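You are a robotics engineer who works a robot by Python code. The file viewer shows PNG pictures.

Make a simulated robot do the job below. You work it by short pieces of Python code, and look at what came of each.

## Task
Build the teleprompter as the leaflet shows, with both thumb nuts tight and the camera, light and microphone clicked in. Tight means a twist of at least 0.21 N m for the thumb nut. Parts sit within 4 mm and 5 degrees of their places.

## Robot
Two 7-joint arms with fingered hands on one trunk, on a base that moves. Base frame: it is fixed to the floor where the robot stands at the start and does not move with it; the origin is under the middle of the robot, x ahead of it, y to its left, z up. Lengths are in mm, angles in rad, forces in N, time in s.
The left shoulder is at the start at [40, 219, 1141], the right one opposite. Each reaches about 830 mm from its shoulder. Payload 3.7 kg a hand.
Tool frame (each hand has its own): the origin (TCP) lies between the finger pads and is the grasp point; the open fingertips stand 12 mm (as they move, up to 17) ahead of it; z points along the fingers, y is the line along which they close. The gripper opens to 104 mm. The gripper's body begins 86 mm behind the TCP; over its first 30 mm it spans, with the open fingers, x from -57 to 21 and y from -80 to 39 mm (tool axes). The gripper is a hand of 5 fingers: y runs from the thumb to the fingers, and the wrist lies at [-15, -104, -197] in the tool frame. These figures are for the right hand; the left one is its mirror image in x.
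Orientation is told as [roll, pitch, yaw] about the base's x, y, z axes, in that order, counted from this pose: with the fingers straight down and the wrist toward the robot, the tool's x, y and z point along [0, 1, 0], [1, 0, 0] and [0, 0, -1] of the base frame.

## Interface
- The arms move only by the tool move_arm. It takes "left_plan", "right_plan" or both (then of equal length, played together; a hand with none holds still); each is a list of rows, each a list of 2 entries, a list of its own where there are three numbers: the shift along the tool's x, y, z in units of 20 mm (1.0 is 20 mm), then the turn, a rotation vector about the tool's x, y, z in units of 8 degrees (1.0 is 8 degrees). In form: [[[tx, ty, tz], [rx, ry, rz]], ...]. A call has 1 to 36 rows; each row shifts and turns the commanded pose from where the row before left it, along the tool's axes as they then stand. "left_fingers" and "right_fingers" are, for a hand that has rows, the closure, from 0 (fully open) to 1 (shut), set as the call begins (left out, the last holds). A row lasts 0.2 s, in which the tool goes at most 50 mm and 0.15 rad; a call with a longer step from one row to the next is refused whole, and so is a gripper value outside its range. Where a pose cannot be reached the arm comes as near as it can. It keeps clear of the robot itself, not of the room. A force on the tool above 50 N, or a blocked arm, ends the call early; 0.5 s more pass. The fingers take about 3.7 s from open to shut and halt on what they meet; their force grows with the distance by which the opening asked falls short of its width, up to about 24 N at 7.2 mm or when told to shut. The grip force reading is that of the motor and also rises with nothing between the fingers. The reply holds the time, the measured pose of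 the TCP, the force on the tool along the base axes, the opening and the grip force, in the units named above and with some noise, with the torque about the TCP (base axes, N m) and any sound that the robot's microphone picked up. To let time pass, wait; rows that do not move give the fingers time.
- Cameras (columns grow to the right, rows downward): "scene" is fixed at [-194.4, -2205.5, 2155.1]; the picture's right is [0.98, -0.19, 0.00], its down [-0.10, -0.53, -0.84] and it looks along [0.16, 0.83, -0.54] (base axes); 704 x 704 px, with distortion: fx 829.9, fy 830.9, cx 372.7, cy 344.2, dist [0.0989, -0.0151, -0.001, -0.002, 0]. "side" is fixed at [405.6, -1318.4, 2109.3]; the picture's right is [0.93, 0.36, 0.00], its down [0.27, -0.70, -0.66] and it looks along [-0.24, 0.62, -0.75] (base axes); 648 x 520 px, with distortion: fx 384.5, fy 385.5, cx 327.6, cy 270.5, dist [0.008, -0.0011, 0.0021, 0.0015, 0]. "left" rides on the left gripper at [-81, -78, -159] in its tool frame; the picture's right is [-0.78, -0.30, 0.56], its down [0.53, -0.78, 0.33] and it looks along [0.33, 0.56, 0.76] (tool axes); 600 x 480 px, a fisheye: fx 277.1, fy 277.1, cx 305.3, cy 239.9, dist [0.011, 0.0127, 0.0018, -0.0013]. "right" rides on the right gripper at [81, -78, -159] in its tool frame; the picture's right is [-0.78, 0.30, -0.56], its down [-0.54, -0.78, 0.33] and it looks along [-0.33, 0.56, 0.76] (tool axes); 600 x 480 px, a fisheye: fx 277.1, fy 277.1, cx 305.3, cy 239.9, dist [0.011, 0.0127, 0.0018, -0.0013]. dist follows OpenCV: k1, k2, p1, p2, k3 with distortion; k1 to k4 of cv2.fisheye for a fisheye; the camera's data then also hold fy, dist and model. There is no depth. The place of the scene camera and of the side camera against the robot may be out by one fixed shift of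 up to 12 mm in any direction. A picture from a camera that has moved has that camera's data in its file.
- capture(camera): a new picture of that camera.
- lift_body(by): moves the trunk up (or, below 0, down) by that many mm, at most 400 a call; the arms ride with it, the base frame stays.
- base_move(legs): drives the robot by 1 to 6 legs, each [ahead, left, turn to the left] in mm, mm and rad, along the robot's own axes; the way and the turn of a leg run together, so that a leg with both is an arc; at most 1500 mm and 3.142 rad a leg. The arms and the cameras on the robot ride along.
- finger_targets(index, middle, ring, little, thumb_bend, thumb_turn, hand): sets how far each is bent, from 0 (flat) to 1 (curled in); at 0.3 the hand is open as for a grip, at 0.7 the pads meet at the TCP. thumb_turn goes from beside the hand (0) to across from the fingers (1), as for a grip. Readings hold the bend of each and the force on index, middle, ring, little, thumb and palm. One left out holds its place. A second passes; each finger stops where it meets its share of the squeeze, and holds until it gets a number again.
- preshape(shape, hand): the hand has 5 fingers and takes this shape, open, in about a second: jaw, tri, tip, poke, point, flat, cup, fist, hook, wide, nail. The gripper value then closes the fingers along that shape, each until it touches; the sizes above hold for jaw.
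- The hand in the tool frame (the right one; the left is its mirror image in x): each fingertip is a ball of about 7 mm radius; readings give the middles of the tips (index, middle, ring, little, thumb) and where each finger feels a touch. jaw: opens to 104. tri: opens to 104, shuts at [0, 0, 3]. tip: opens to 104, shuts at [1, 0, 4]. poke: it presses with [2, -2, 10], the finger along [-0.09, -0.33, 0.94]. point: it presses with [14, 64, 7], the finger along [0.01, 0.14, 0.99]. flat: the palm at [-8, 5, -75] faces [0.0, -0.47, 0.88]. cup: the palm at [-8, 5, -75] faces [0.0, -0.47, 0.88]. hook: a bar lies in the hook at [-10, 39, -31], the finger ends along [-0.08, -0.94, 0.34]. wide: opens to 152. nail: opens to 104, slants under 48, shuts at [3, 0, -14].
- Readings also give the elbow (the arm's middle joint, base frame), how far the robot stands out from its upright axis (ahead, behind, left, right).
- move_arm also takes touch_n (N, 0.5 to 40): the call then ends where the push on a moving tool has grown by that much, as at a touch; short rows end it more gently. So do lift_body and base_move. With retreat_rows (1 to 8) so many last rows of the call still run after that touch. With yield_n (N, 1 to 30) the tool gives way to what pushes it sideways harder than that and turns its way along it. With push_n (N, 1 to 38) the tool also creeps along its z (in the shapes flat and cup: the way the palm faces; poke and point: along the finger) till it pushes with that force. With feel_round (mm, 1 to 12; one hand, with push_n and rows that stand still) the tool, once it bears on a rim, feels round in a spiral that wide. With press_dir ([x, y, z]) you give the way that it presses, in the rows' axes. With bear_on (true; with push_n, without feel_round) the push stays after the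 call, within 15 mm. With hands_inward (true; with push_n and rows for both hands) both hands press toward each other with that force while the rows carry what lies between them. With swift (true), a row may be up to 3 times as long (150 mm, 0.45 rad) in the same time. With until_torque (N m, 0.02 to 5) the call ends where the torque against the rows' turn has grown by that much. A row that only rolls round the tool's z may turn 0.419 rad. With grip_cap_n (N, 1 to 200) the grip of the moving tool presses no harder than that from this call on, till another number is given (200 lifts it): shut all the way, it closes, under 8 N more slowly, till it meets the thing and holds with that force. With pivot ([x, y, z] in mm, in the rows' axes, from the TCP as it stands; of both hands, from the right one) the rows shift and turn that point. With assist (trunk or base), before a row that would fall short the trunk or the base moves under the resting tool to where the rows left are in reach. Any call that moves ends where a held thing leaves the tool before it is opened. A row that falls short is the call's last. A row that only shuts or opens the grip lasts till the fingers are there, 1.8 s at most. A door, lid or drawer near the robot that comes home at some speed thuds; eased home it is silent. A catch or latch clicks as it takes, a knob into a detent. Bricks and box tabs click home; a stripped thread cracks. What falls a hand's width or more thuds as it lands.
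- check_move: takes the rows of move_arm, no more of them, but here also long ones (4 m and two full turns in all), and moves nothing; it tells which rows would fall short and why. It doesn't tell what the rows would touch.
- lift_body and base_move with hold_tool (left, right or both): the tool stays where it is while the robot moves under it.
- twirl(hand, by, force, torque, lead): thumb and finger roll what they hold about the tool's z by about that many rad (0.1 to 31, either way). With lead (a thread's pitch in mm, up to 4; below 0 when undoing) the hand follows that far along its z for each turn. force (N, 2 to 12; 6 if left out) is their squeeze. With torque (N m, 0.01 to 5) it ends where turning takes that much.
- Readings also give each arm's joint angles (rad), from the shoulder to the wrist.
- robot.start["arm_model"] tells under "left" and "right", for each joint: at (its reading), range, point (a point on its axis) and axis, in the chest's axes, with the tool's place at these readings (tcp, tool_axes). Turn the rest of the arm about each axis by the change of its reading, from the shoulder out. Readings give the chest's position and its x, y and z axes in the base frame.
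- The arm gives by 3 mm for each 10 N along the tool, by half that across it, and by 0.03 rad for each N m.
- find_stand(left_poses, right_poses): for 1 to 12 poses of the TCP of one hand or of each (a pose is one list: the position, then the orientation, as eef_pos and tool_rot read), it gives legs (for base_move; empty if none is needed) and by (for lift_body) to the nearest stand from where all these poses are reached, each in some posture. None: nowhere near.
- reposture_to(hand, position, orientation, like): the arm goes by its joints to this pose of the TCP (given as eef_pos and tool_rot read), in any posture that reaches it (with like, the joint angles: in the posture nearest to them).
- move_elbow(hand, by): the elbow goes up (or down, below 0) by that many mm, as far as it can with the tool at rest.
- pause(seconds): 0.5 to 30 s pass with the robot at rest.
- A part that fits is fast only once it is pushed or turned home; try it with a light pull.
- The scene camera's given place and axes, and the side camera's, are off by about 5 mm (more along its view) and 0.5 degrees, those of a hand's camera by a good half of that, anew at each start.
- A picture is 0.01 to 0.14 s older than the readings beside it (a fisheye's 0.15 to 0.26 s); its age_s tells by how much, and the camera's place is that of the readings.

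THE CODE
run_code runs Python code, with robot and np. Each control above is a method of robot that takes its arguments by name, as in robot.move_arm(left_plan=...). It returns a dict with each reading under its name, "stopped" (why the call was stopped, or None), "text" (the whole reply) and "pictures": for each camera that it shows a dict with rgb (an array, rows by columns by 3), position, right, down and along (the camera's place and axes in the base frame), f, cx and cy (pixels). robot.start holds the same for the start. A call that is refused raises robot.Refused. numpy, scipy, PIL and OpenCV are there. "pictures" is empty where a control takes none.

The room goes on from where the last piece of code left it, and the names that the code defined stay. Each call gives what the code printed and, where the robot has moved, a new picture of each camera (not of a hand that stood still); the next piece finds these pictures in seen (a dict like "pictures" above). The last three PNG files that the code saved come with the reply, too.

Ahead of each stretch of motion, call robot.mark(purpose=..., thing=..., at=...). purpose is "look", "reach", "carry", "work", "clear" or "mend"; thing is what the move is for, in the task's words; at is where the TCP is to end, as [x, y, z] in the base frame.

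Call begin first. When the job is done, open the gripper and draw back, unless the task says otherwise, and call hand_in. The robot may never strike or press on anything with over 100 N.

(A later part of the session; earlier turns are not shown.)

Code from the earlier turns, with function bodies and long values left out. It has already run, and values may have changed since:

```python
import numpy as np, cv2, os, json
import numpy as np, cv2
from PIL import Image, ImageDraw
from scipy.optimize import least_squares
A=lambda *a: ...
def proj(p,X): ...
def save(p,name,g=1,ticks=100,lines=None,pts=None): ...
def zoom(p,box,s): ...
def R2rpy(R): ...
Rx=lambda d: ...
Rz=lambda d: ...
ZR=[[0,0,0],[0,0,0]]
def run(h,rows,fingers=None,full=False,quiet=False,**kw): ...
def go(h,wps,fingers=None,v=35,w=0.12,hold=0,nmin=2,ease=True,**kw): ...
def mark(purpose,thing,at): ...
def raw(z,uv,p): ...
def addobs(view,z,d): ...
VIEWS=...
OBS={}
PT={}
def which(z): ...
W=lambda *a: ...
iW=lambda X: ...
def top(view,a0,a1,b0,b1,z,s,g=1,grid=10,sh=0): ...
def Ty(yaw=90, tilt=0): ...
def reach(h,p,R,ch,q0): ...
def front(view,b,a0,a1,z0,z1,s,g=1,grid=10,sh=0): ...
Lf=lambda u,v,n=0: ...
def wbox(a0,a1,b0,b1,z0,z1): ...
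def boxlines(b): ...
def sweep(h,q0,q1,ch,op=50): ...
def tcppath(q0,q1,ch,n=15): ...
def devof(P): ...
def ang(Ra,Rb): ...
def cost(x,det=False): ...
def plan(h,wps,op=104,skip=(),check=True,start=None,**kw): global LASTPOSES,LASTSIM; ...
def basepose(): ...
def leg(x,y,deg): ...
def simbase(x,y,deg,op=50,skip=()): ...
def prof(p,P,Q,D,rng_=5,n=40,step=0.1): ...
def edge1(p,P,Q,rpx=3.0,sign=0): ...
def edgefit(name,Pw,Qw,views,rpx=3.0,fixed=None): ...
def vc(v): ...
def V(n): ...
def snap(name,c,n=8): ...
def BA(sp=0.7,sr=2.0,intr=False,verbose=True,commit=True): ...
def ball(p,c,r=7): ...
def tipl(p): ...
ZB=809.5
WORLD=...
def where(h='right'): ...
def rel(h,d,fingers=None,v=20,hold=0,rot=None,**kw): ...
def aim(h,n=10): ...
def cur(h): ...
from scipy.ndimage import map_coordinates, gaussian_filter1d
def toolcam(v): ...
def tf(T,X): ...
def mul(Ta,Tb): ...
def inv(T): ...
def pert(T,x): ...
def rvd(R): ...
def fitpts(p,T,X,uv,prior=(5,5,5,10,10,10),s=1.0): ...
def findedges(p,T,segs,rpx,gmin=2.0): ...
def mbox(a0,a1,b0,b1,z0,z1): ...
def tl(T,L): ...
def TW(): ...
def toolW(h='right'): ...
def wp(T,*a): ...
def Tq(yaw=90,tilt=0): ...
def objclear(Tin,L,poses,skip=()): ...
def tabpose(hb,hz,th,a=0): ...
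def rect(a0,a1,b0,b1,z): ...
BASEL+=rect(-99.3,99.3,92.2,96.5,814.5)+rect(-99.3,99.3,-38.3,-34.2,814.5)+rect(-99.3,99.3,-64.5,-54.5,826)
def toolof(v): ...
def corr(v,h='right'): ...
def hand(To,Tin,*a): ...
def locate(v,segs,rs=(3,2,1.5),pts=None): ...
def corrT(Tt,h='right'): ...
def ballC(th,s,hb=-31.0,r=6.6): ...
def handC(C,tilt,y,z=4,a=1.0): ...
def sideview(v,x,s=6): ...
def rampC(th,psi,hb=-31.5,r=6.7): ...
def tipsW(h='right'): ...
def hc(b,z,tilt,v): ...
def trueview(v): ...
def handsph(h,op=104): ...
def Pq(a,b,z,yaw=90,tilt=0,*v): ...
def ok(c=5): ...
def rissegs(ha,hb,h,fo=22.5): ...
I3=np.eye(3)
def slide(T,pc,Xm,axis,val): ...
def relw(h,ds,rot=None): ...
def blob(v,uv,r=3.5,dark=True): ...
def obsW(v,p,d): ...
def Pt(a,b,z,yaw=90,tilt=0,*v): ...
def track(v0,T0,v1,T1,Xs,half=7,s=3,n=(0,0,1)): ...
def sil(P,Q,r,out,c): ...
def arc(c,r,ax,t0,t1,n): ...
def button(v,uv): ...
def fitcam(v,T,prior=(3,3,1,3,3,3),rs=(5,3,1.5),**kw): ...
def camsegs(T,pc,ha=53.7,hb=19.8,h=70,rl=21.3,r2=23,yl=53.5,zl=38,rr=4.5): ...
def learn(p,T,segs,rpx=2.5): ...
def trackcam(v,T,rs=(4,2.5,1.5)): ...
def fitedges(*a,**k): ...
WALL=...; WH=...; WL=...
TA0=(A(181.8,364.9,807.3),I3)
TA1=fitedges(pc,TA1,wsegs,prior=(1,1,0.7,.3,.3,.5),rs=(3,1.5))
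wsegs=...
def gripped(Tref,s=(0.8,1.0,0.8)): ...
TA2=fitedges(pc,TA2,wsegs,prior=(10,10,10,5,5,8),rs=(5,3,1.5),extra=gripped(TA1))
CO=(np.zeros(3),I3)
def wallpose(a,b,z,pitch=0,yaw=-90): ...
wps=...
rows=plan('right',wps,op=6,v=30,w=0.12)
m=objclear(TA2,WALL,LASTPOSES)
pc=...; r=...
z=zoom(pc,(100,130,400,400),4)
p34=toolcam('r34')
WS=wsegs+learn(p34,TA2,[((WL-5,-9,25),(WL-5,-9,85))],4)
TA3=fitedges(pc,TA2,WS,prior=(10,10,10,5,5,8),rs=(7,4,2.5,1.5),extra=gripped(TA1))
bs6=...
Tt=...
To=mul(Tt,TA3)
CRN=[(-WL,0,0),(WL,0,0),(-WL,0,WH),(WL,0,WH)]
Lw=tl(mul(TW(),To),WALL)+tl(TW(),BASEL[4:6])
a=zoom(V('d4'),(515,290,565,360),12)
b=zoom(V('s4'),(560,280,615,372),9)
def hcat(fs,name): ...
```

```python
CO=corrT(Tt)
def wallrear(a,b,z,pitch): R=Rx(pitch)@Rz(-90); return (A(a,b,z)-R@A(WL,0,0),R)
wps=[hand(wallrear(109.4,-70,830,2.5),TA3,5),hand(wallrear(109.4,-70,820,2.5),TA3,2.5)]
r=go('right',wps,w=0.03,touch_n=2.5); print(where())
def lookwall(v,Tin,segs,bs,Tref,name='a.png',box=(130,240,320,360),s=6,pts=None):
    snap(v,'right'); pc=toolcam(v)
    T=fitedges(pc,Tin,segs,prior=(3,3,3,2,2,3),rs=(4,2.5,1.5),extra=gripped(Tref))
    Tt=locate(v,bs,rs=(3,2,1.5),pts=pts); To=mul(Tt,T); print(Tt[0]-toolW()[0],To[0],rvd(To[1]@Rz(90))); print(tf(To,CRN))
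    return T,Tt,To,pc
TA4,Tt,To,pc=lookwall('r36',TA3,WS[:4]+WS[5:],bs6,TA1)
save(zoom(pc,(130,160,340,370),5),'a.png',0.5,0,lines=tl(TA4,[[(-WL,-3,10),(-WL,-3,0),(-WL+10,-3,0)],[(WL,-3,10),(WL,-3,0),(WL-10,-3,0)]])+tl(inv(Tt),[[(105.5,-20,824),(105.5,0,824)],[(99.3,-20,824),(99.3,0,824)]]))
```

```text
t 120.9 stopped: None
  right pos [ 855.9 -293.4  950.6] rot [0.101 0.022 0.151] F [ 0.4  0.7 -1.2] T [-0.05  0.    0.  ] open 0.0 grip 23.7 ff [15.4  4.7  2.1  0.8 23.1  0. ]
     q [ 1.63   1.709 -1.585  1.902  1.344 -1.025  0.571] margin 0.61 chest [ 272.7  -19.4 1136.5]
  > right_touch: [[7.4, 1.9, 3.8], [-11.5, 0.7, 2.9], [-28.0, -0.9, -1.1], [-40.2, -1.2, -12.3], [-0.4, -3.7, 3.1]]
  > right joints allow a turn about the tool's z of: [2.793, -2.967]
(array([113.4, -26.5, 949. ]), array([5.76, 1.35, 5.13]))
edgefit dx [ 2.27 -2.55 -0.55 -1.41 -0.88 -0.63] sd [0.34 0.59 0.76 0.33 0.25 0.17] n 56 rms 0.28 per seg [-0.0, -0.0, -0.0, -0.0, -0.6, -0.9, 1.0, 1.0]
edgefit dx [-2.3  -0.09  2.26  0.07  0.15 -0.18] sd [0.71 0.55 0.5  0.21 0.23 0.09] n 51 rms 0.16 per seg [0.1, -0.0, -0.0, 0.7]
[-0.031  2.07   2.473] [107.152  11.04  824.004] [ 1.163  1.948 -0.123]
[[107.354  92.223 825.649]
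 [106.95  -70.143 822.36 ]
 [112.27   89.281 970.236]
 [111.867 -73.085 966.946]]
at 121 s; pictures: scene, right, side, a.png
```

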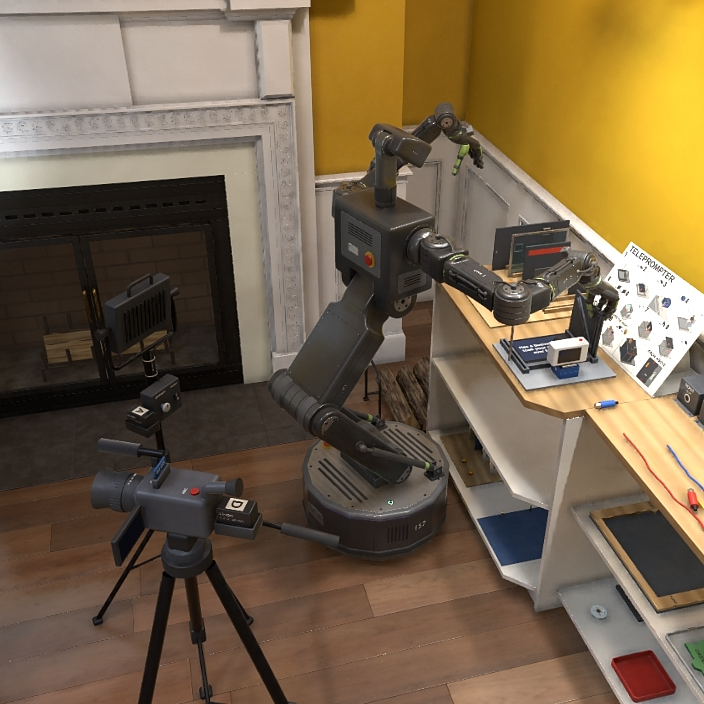

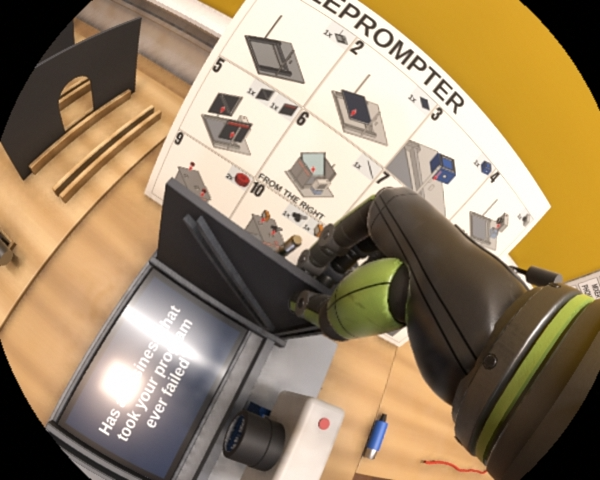

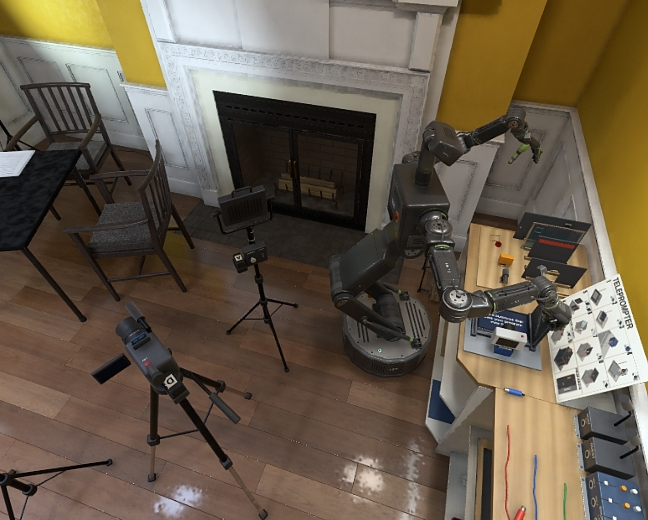

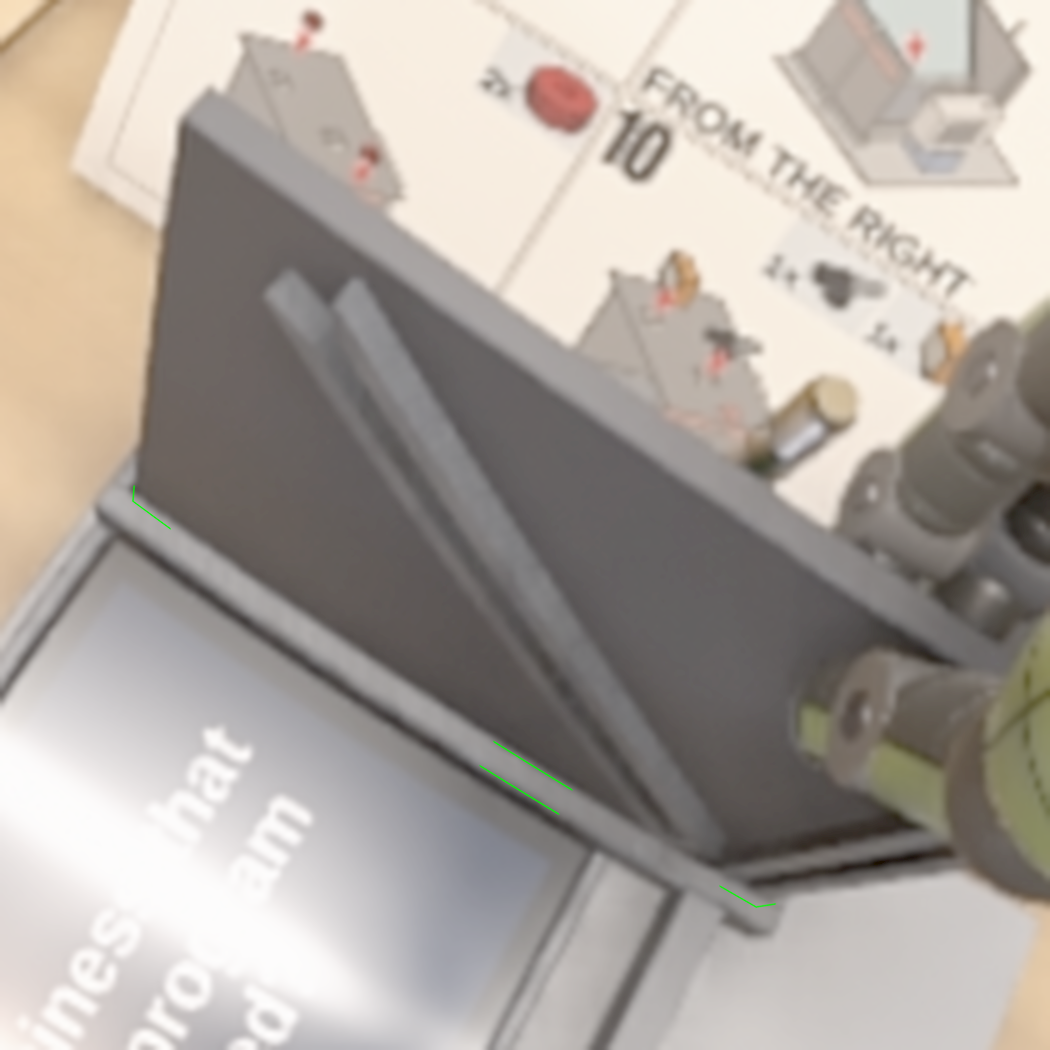

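```python
def dense(v0,T0,v1,T1,X,prior=(3,3,3,2,2,3),extra=None,sig=(2.0,1.0,0.6)):
    """follow a held part from view v0 to v1 by its looks at the model points X"""
    p0,p1=toolcam(v0),toolcam(v1); x=np.zeros(6)
    for s in sig:
        def feat(p):
            g=np.log(p['rgb'].mean(2).astype(np.float32)+8); return np.clip(cv2.GaussianBlur(g,(0,0),s)-cv2.GaussianBlur(g,(0,0),s*2.5),-0.15,0.15)
        F0,F1=feat(p0),feat(p1); u=proj(p0,tf(T0,X)); a=map_coordinates(F0,[u[:,1],u[:,0]],order=1)
        def f(x):
            T=pert(T1,x); u=proj(p1,tf(T,X)); b=map_coordinates(F1,[u[:,1],u[:,0]],order=1)
            return np.r_[(b-a)/0.06,x/A(prior),extra(T) if extra else []]
        r=least_squares(f,x,loss='soft_l1',f_scale=0.5,diff_step=None); x=r.x
    print('dense dx',x.round(2)); return pert(T1,x)
g=[(x,-7,z) for x in np.arange(-66,78,1.0) for z in np.arange(20,140,1.5) if abs(z-(78-x))<16 or (x>60 and z<75)]
TA3=fitedges(toolcam('r35'),TA3,wsegs,prior=(10,10,10,5,5,8),rs=(2.5,1.5),extra=gripped(TA1)); print(tf(mul(VIEWS['r35']['true'],TA3),CRN))
GX=A(g+[(x,y,WH) for x in np.arange(-WL+2,10,1.5) for y in (-4.5,-3.5,-2.5,-1.5)])
TA4=dense('r35',TA3,'r36',TA3,GX,extra=gripped(TA3,(.3,.5,.3))); print(tf(mul(Tt,TA4),CRN))
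CO2=corrT(Tt); CO=((CO[0]+CO2[0])/2,CO2[1])
wps=[hand(wallrear(109.4,-71.6,818,1.6),TA4,2.5),hand(wallrear(109.4,-71.6,814,0.3),TA4,2.5),hand(wallrear(109.4,-71.6,806.5,0),TA4,2.5)]
print([iW(w[0]).round(1) for w in wps])
r=go('right',wps,w=0.02,touch_n=3); print(where())
snap('r37','right'); pc=toolcam('r37'); TA5=dense('r35',TA3,'r37',TA4,GX,extra=gripped(TA3,(.3,.5,.3)))
Tt=locate('r37',bs6,rs=(3,2,1.5)); print(tf(mul(Tt,TA5),CRN))
save(zoom(pc,(130,160,340,370),5),'a.png',0.5,0)
```

```text
edgefit dx [ 0.01 -0.07  0.32  0.05  0.06  0.02] sd [0.34 0.24 0.73 0.11 0.22 0.14] n 69 rms 0.23 per seg [0.0, 0.0, -0.0, -0.3, 0.0]
[[104.585  91.606 841.137]
 [106.198 -70.733 836.958]
 [104.859  87.885 985.789]
 [106.473 -74.453 981.61 ]]
dense dx [ 1.22 -0.39  0.13 -0.   -0.35 -1.37]
[[110.49   93.212 827.496]
 [108.005 -69.093 822.528]
 [111.737  88.767 972.122]
 [109.252 -73.538 967.154]]
[array([113.9, -27.1, 945.1]), array([113.9, -24.2, 940. ]), array([113.9, -23.5, 932.2])]
t 122.1 stopped: stopped in row 4 (right hand): the force on the tool changed by as much as was asked; the commanded pose now lies on the row's line, as far along as the tool got
  right pos [ 855.5 -294.4  946.6] rot [0.096 0.02  0.153] F [ 0.1  0.  -1.8] T [-0.07  0.   -0.03] open 0.0 grip 23.9 ff [15.6  4.9  2.   0.8 23.3  0. ]
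     q [ 1.623  1.71  -1.587  1.906  1.337 -1.016  0.572] margin 0.61 chest [ 272.9  -19.2 1136.5]
  > right_touch: [[7.9, 2.2, 3.6], [-10.8, 1.7, 3.5], [-27.1, -0.4, -1.6], [-41.0, -1.7, -12.1], [-1.3, -4.0, 2.5]]
  > right joints allow a turn about the tool's z of: [2.793, -2.967]
  > stopped in row 4 (right hand): the force on the tool changed by as much as was asked; the commanded pose now lies on the row's line, as far along as the tool got
(array([113.8, -27.5, 948. ]), array([5.59, 1.2 , 5.29]))
dense dx [ 0.21 -0.03  0.31 -0.12 -0.13  0.16]
edgefit dx [-2.59  0.63  0.99 -0.15 -0.06 -0.24] sd [0.7  0.59 0.51 0.24 0.24 0.09] n 50 rms 0.1 per seg [0.0, -0.0, -0.0]
[[109.397  92.41  825.448]
 [107.708 -69.913 820.751]
 [111.144  88.207 970.077]
 [109.454 -74.117 965.379]]
at 122 s; pictures: scene, side, a.png
```

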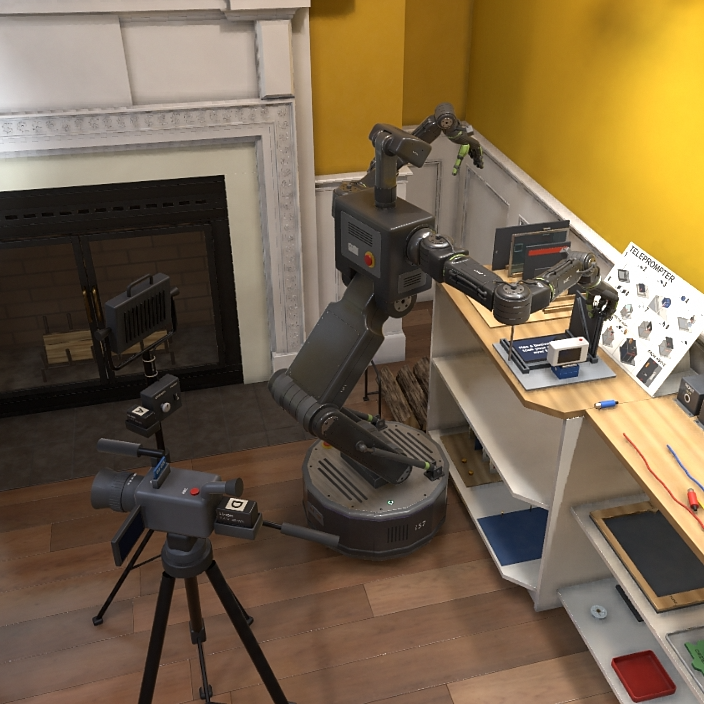

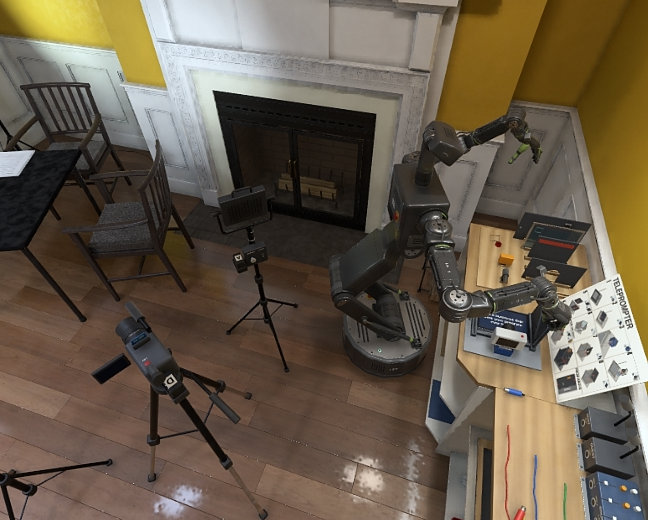

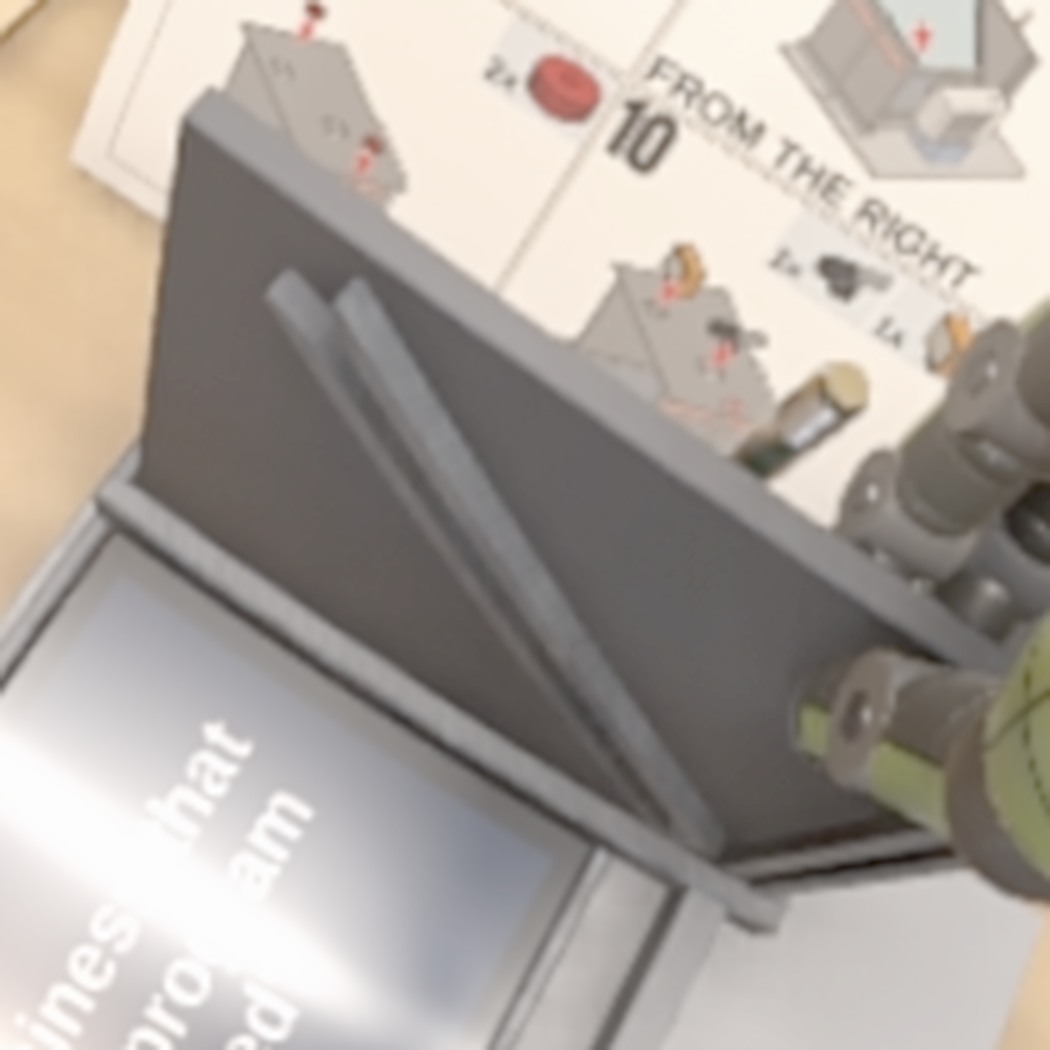

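```python
CO=corrT(Tt)
wps=[hand(wallrear(108.6,-72.0,820.9,1.65),TA5,1.5),hand(wallrear(109,-72.0,816,0.7),TA5,2.5),hand(wallrear(109,-71.8,807,0.1),TA5,2.5)]
print([iW(w[0]).round(1) for w in wps])
r=go('right',wps,w=0.02,touch_n=4); print(where())
snap('r38','right'); pc=toolcam('r38'); TA5=dense('r35',TA3,'r38',TA5,GX,extra=gripped(TA3,(.3,.5,.3)))
Tt=locate('r38',bs6,rs=(3,2,1.5)); print(tf(mul(Tt,TA5),CRN))
save(zoom(pc,(130,160,340,370),5),'a.png',0.5,0)
```

```text
[array([112.6, -29.5, 948.2]), array([113. , -27.4, 942.5]), array([113. , -25.9, 933. ])]
t 124.5 stopped: stopped in row 9 (right hand): the force on the tool changed by as much as was asked; the commanded pose now lies on the row's line, as far along as the tool got
  right pos [ 853.6 -293.4  940.9] rot [0.071 0.005 0.171] F [-0.2  1.4 -0.7] T [ 0.06  0.02 -0.02] open 0.0 grip 23.8 ff [14.5  4.8  1.2  0.9 21.7  0. ]
     q [ 1.602  1.716 -1.595  1.923  1.299 -0.984  0.576] margin 0.59 chest [ 272.5  -19.  1136.5]
  > right_touch: [[5.1, 4.0, 4.1], [-11.2, 1.0, 3.1], [-27.1, -1.5, -0.6], [-42.0, -2.1, -13.4], [-1.2, -3.7, 2.7]]
  > right joints allow a turn about the tool's z of: [2.793, -3.142]
  > stopped in row 9 (right hand): the force on the tool changed by as much as was asked; the commanded pose now lies on the row's line, as far along as the tool got
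(array([112.9, -27.1, 939.2]), array([4.12, 0.34, 6.26]))
dense dx [-0.92 -0.67 -0.14 -1.05  0.01 -1.96]
edgefit dx [-1.43 -0.53  0.06 -0.05 -0.07 -0.08] sd [0.65 0.52 0.48 0.23 0.23 0.09] n 50 rms 0.11 per seg [-0.0, -0.0, 0.0]
[[111.956  89.735 812.535]
 [107.976 -72.614 811.686]
 [113.619  88.937 957.223]
 [109.638 -73.412 956.374]]
at 124 s; pictures: scene, right, side, a.png
```

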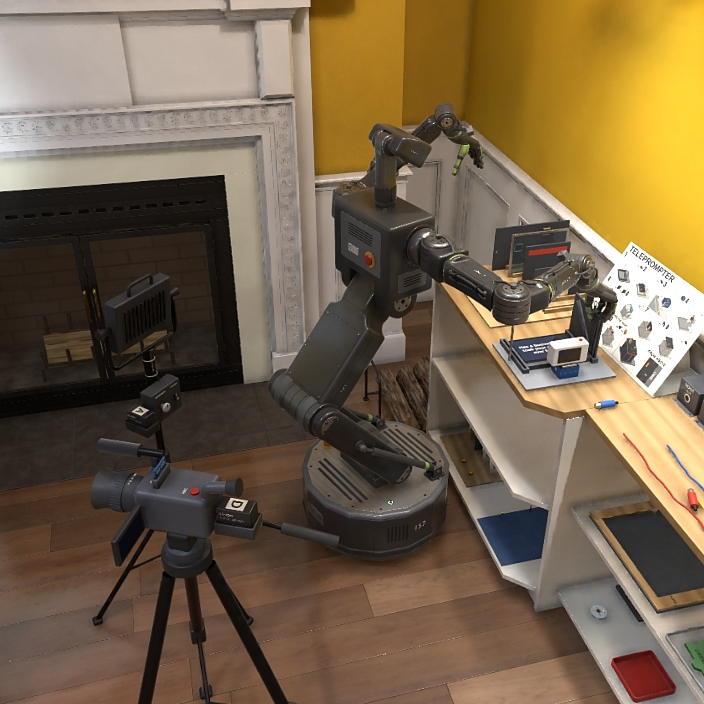

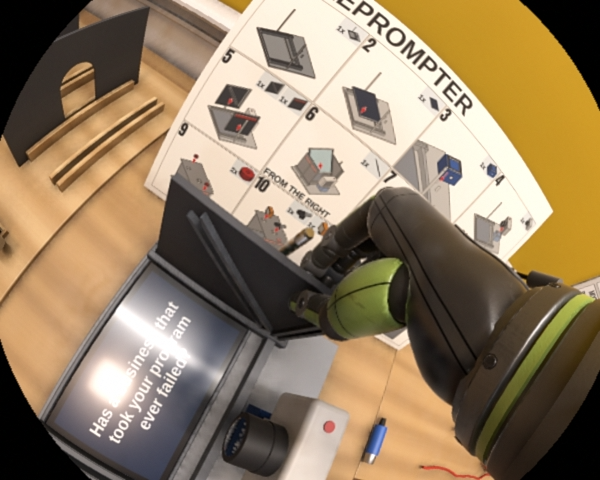

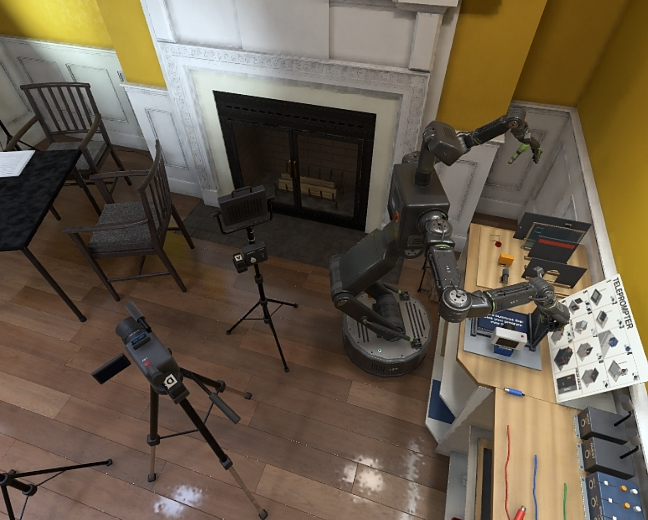

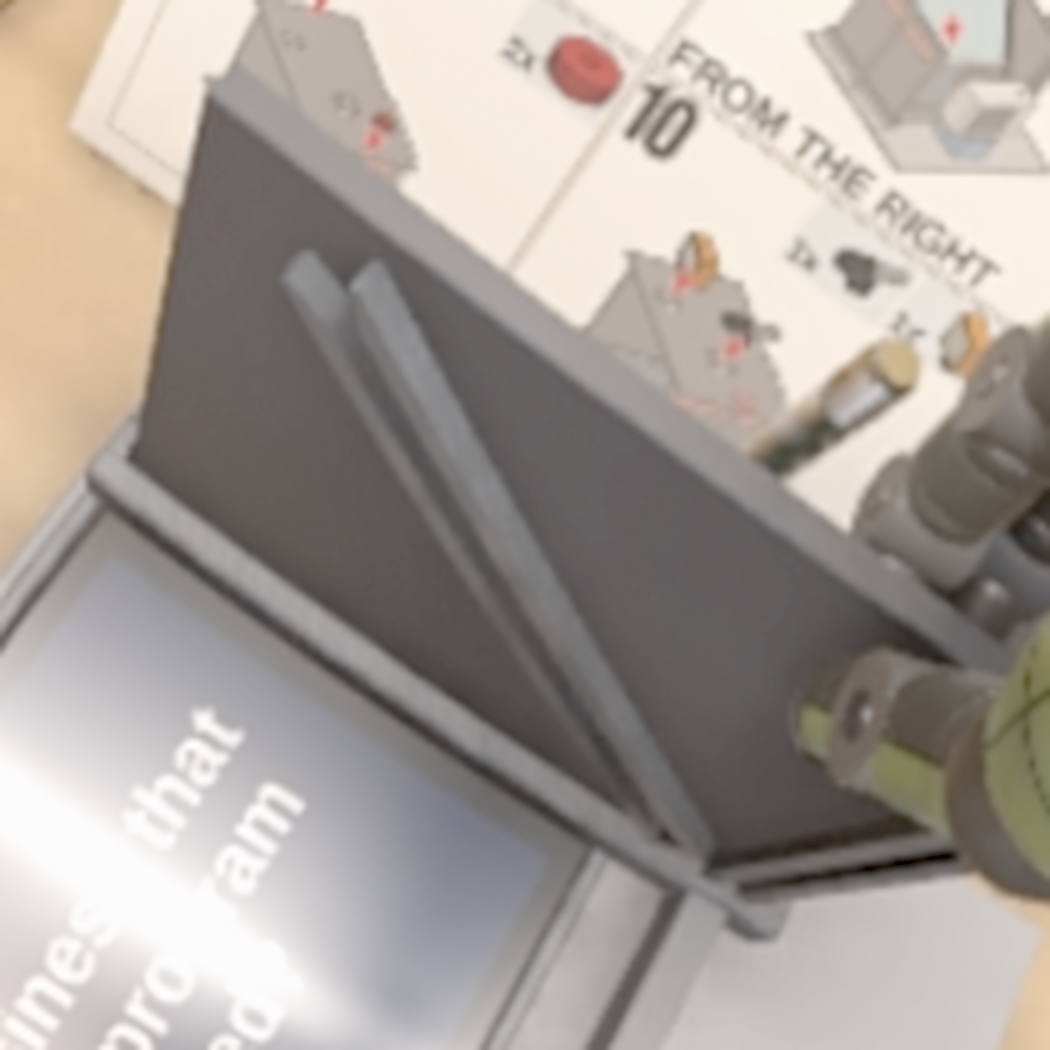

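```python
mark('work','far side wall',W(112,-26,936))
r=rel('right',(-1.0,0.7,-5),v=3,hold=3); print(where())
snap('r39','right'); pc=toolcam('r39'); TA5=dense('r35',TA3,'r39',TA5,GX,extra=gripped(TA3,(.5,.5,.8)))
Tt=locate('r39',bs6,rs=(4,2,1.5)); print(Tt[0]); print(tf(mul(Tt,TA5),CRN))
ex=lambda T: np.r_[gripped(TA3,(1,1,1))(T),(tf(mul(Tt,T),CRN[:2])[:,0]-109.4)/0.6]
TA6=fitedges(pc,TA5,wsegs[:4],prior=(3,3,3,2,2,3),rs=(4,2.5,1.5),extra=ex); To=mul(Tt,TA6); print(tf(To,CRN))
snap('s5','scene',6); snap('d5','side',6); TWA=wallpose(109.4,9.7,ZB); Lw=tl(mul(TW(),TWA),WALL)
a=zoom(V('d5'),(515,290,565,360),12); save(a,'t1.png',0.6,0,lines=Lw); b=zoom(V('s5'),(560,280,615,372),9); save(b,'t2.png',0.6,0,lines=Lw); hcat(['t1.png','t2.png'],'c.png')
```

```text
t 125.9 stopped: None
  right pos [ 854.2 -292.   938.9] rot [ 0.07  -0.001  0.173] F [-1.5  4.   7.1] T [-0.06  0.03 -0.03] open 0.0 grip 23.6 ff [15.   5.2  1.5  0.7 22.8  0. ]
     q [ 1.595  1.714 -1.597  1.923  1.292 -0.972  0.581] margin 0.59 chest [ 271.5  -17.4 1136.6]
  > left_mean force: [0.05, -0.04, 0.01]
  > right_mean force: [-0.46, 3.19, 7.2]
  > right_touch: [[4.6, 2.6, 4.0], [-10.5, 1.0, 3.3], [-27.1, -1.4, -1.2], [-42.0, -1.3, -13.2], [0.1, -3.8, 2.8]]
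  > right joints allow a turn about the tool's z of: [2.618, -3.142]
(array([112.1, -25.9, 934.9]), array([4.07, 0.  , 6.42]))
dense dx [ 0.97 -0.41  0.01 -0.04 -0.04 -0.  ]
edgefit dx [-1.9  -1.43  2.87 -0.07  0.   -0.22] sd [0.63 0.52 0.51 0.23 0.23 0.1 ] n 50 rms 0.29 per seg [0.0, 0.0, 0.0]
[113.323 -24.066 937.896]
[[112.204  90.159 810.889]
 [108.29  -72.193 810.369]
 [113.172  89.671 955.585]
 [109.258 -72.681 955.064]]
edgefit dx [-0.47 -0.84 -0.09 -0.74  0.42  1.28] sd [0.36 0.41 0.79 0.25 0.24 0.16] n 53 rms 0.21 per seg [-0.0, -0.0, 0.0, 0.3]
[[109.569  90.667 811.422]
 [109.271 -71.724 809.661]
 [112.393  89.093 956.086]
 [112.095 -73.298 954.325]]
at 126 s; pictures: scene, side, c.png
```

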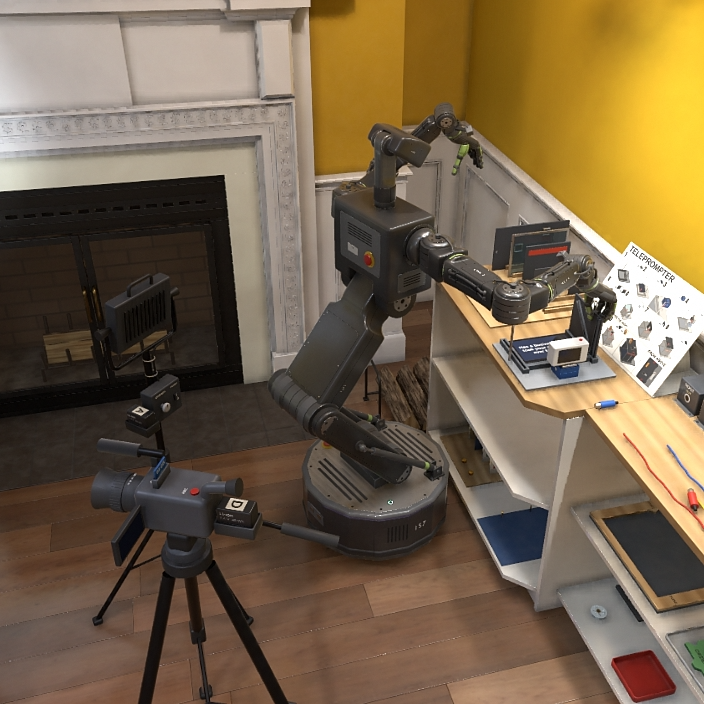

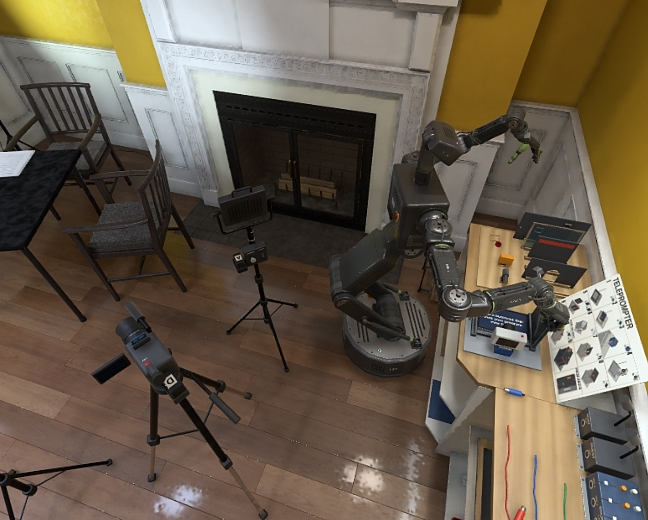

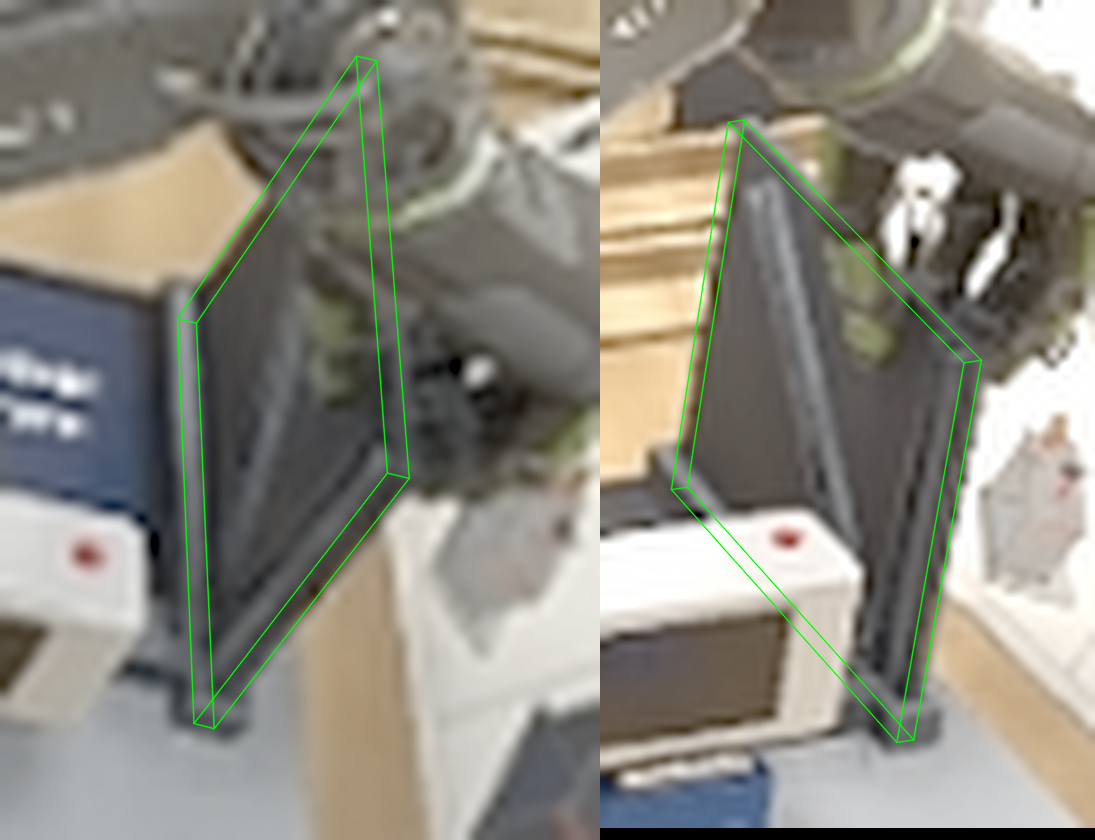

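```python
mark('clear','far side wall',W(108,-30,995))
r=rel('right',(-2.2,0,2.5),v=3,quiet=True)
r=run('right',[ZR]*3,0.7)
WORLD['wallF']=wbox(106.4,112.4,-71.5,91,ZB,954.2)
wps=relw('right',[(-1,-4,55,18)])+[Pq(85,40,1015,25),Pq(130,330,1010,85),Pq(165,429,992,90),Pq(165.5,430,972,90,0,15)]
rows=plan('right',wps,op=32,w=0.135)
if r['right_opening']>22 and ok(2):
    mark('reach','near side wall',W(166,431,938)); r=run('right',rows); print(where()); snap('r40','right'); pc=toolcam('r40')
    TB0=(A(181.8,429.6,807.3),I3)
    save(zoom(pc,(100,120,420,420),3),'a.png',0.6,100,lines=tl(mul(inv(toolW()),TB0),WALL))
    snap('s6','scene',6); snap('d6','side',6)
    a=zoom(V('d6'),(515,290,565,360),12); save(a,'t1.png',0.6,0,lines=Lw); b=zoom(V('s6'),(560,280,615,372),9); save(b,'t2.png',0.6,0,lines=Lw); hcat(['t1.png','t2.png'],'c.png')
```

```text
t 129.3 stopped: None
  right pos [ 852.8 -293.3  939.5] rot [0.072 0.002 0.173] F [0.9 0.3 0. ] T [ 0.03 -0.02  0.  ] open 31.2 grip 0.2 ff [0.  0.1 0.  0.  0.  0. ]
     q [ 1.595  1.721 -1.592  1.934  1.295 -0.981  0.581] margin 0.58 chest [ 273.3  -18.5 1137.2]
  > left_mean force: [-0.08, 0.04, 0.1]
  > right_mean force: [0.0, 0.46, 0.01]
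  > right joints allow a turn about the tool's z of: [2.618, -3.142]
right rows 21 clear (4.8, 'rod2', 0, 0) ikerr 0.0 margin 0.51 q [ 1.48  0.36 -1.23  0.89  1.72 -1.27 -0.72]
check: every row is in reach
t 134.7 stopped: None
  right pos [880.1 163.9 969.9] rot [0.004 0.004 1.625] F [ 0.6 -0.5  0.1] T [ 0.02 -0.01 -0.01] open 31.1 grip 0.0 ff [0.  0.  0.  0.  0.  0.1]
     q [ 1.55   0.393 -1.386  0.929  1.857 -1.197 -0.716] margin 0.79 chest [ 273.5  -16.7 1137.3]
  > right joints allow a turn about the tool's z of: [2.618, -0.349]
(array([166.1, 429.9, 971.1]), array([ 0.23,  0.24, 89.62]))
at 135 s; pictures: scene, right, side, a.png, c.png
```

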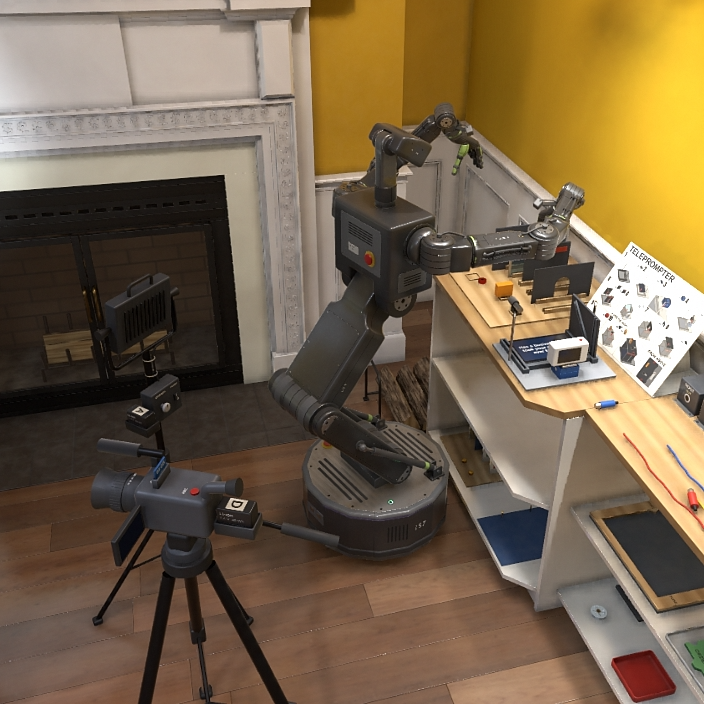

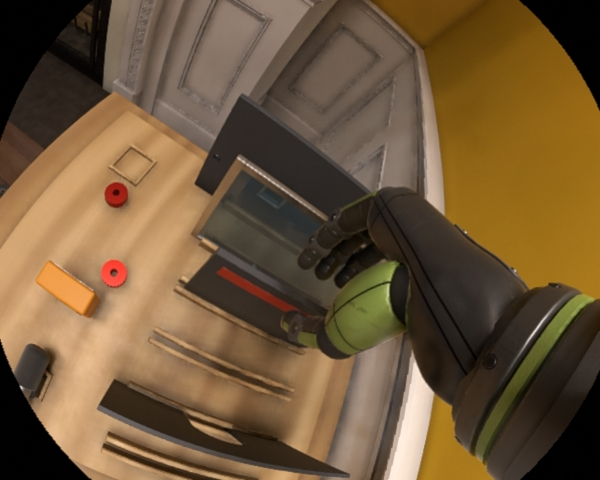

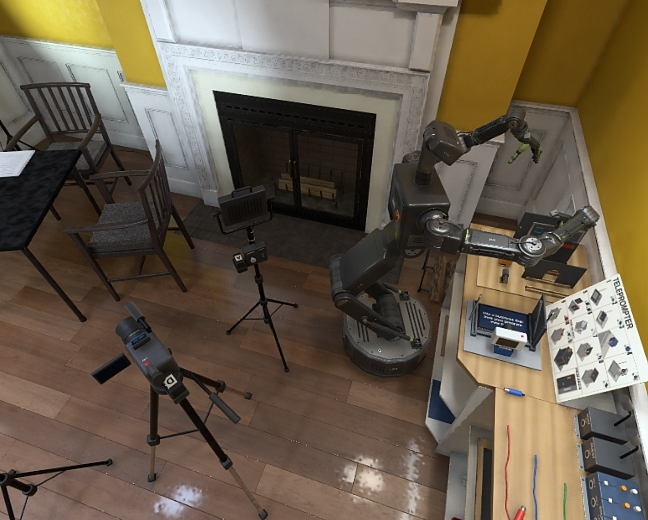

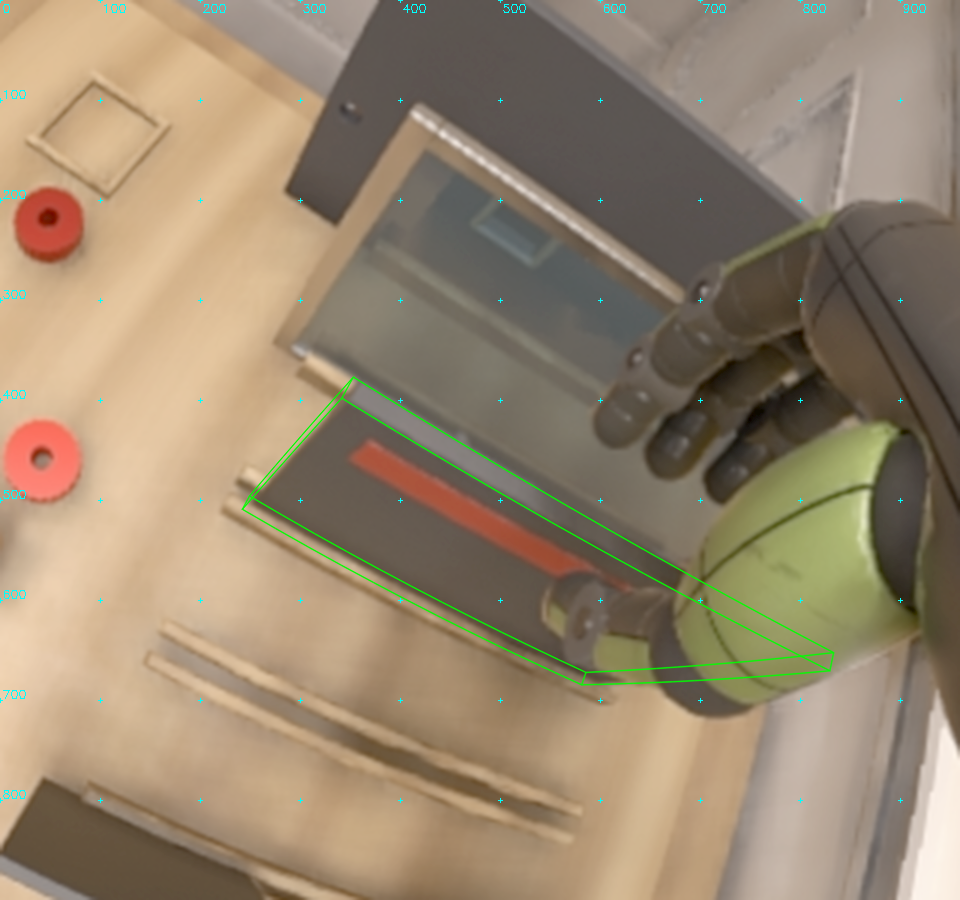

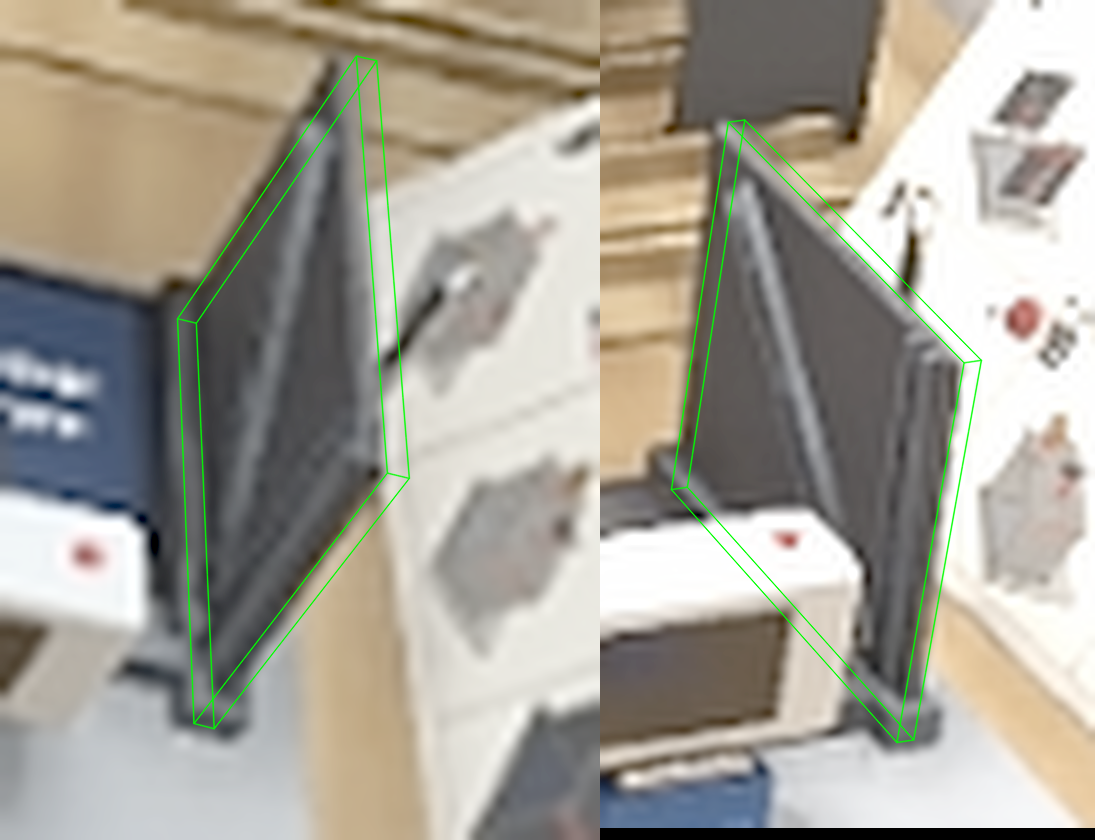

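```python
z=zoom(pc,(100,120,420,420),3)
addobs('r40',z,{'stripe_n':(371,438),'stripe_nb':(348,458)})
OBS['nut1']['r40']=blob('r40',(116,192),4); OBS['nut2']['r40']=blob('r40',(113.7,272.3),4)
BA(sp=1.0,sr=2.0,verbose=False); Tt=toolof('r40'); print(Tt[0],np.degrees(R2rpy(Tt[1])))
save(np.vstack([top(v,95,135,215,450,821,5,0.9,sh=1) for v in ['r40','r32','l1']]+[top(trueview('r35'),95,135,215,450,821,5,0.9,sh=1)]),'a.png',1,0)
save(np.vstack([top(v,70,130,280,580,z_,4,0.7,sh=1) for v,z_ in [('r40',935.5),('r40',952),('r40',970),('l2',970)]]),'b.png',1,0)
save(zoom(VIEWS['s6'],(490,215,590,310),9),'c.png',0.7,0)
```

```text
cost 101.9 intr [ 0. -0.  0.  0.  0. -0.] [0.01 0.01 0.01 0.01 0.01 0.01]
right [-3.56  1.09  1.79  2.45 -0.51 -1.12] +- [0.71 0.65 0.77 1.43 1.23 1.27]
left [ 0.27  1.03  4.41 -2.23  2.77 -0.04] +- [1.11 1.08 1.21 1.93 2.   1.76]
[165.023 428.705 970.914] [ 0.211  0.24  89.608]
at 135 s; pictures: a.png, b.png, c.png
```

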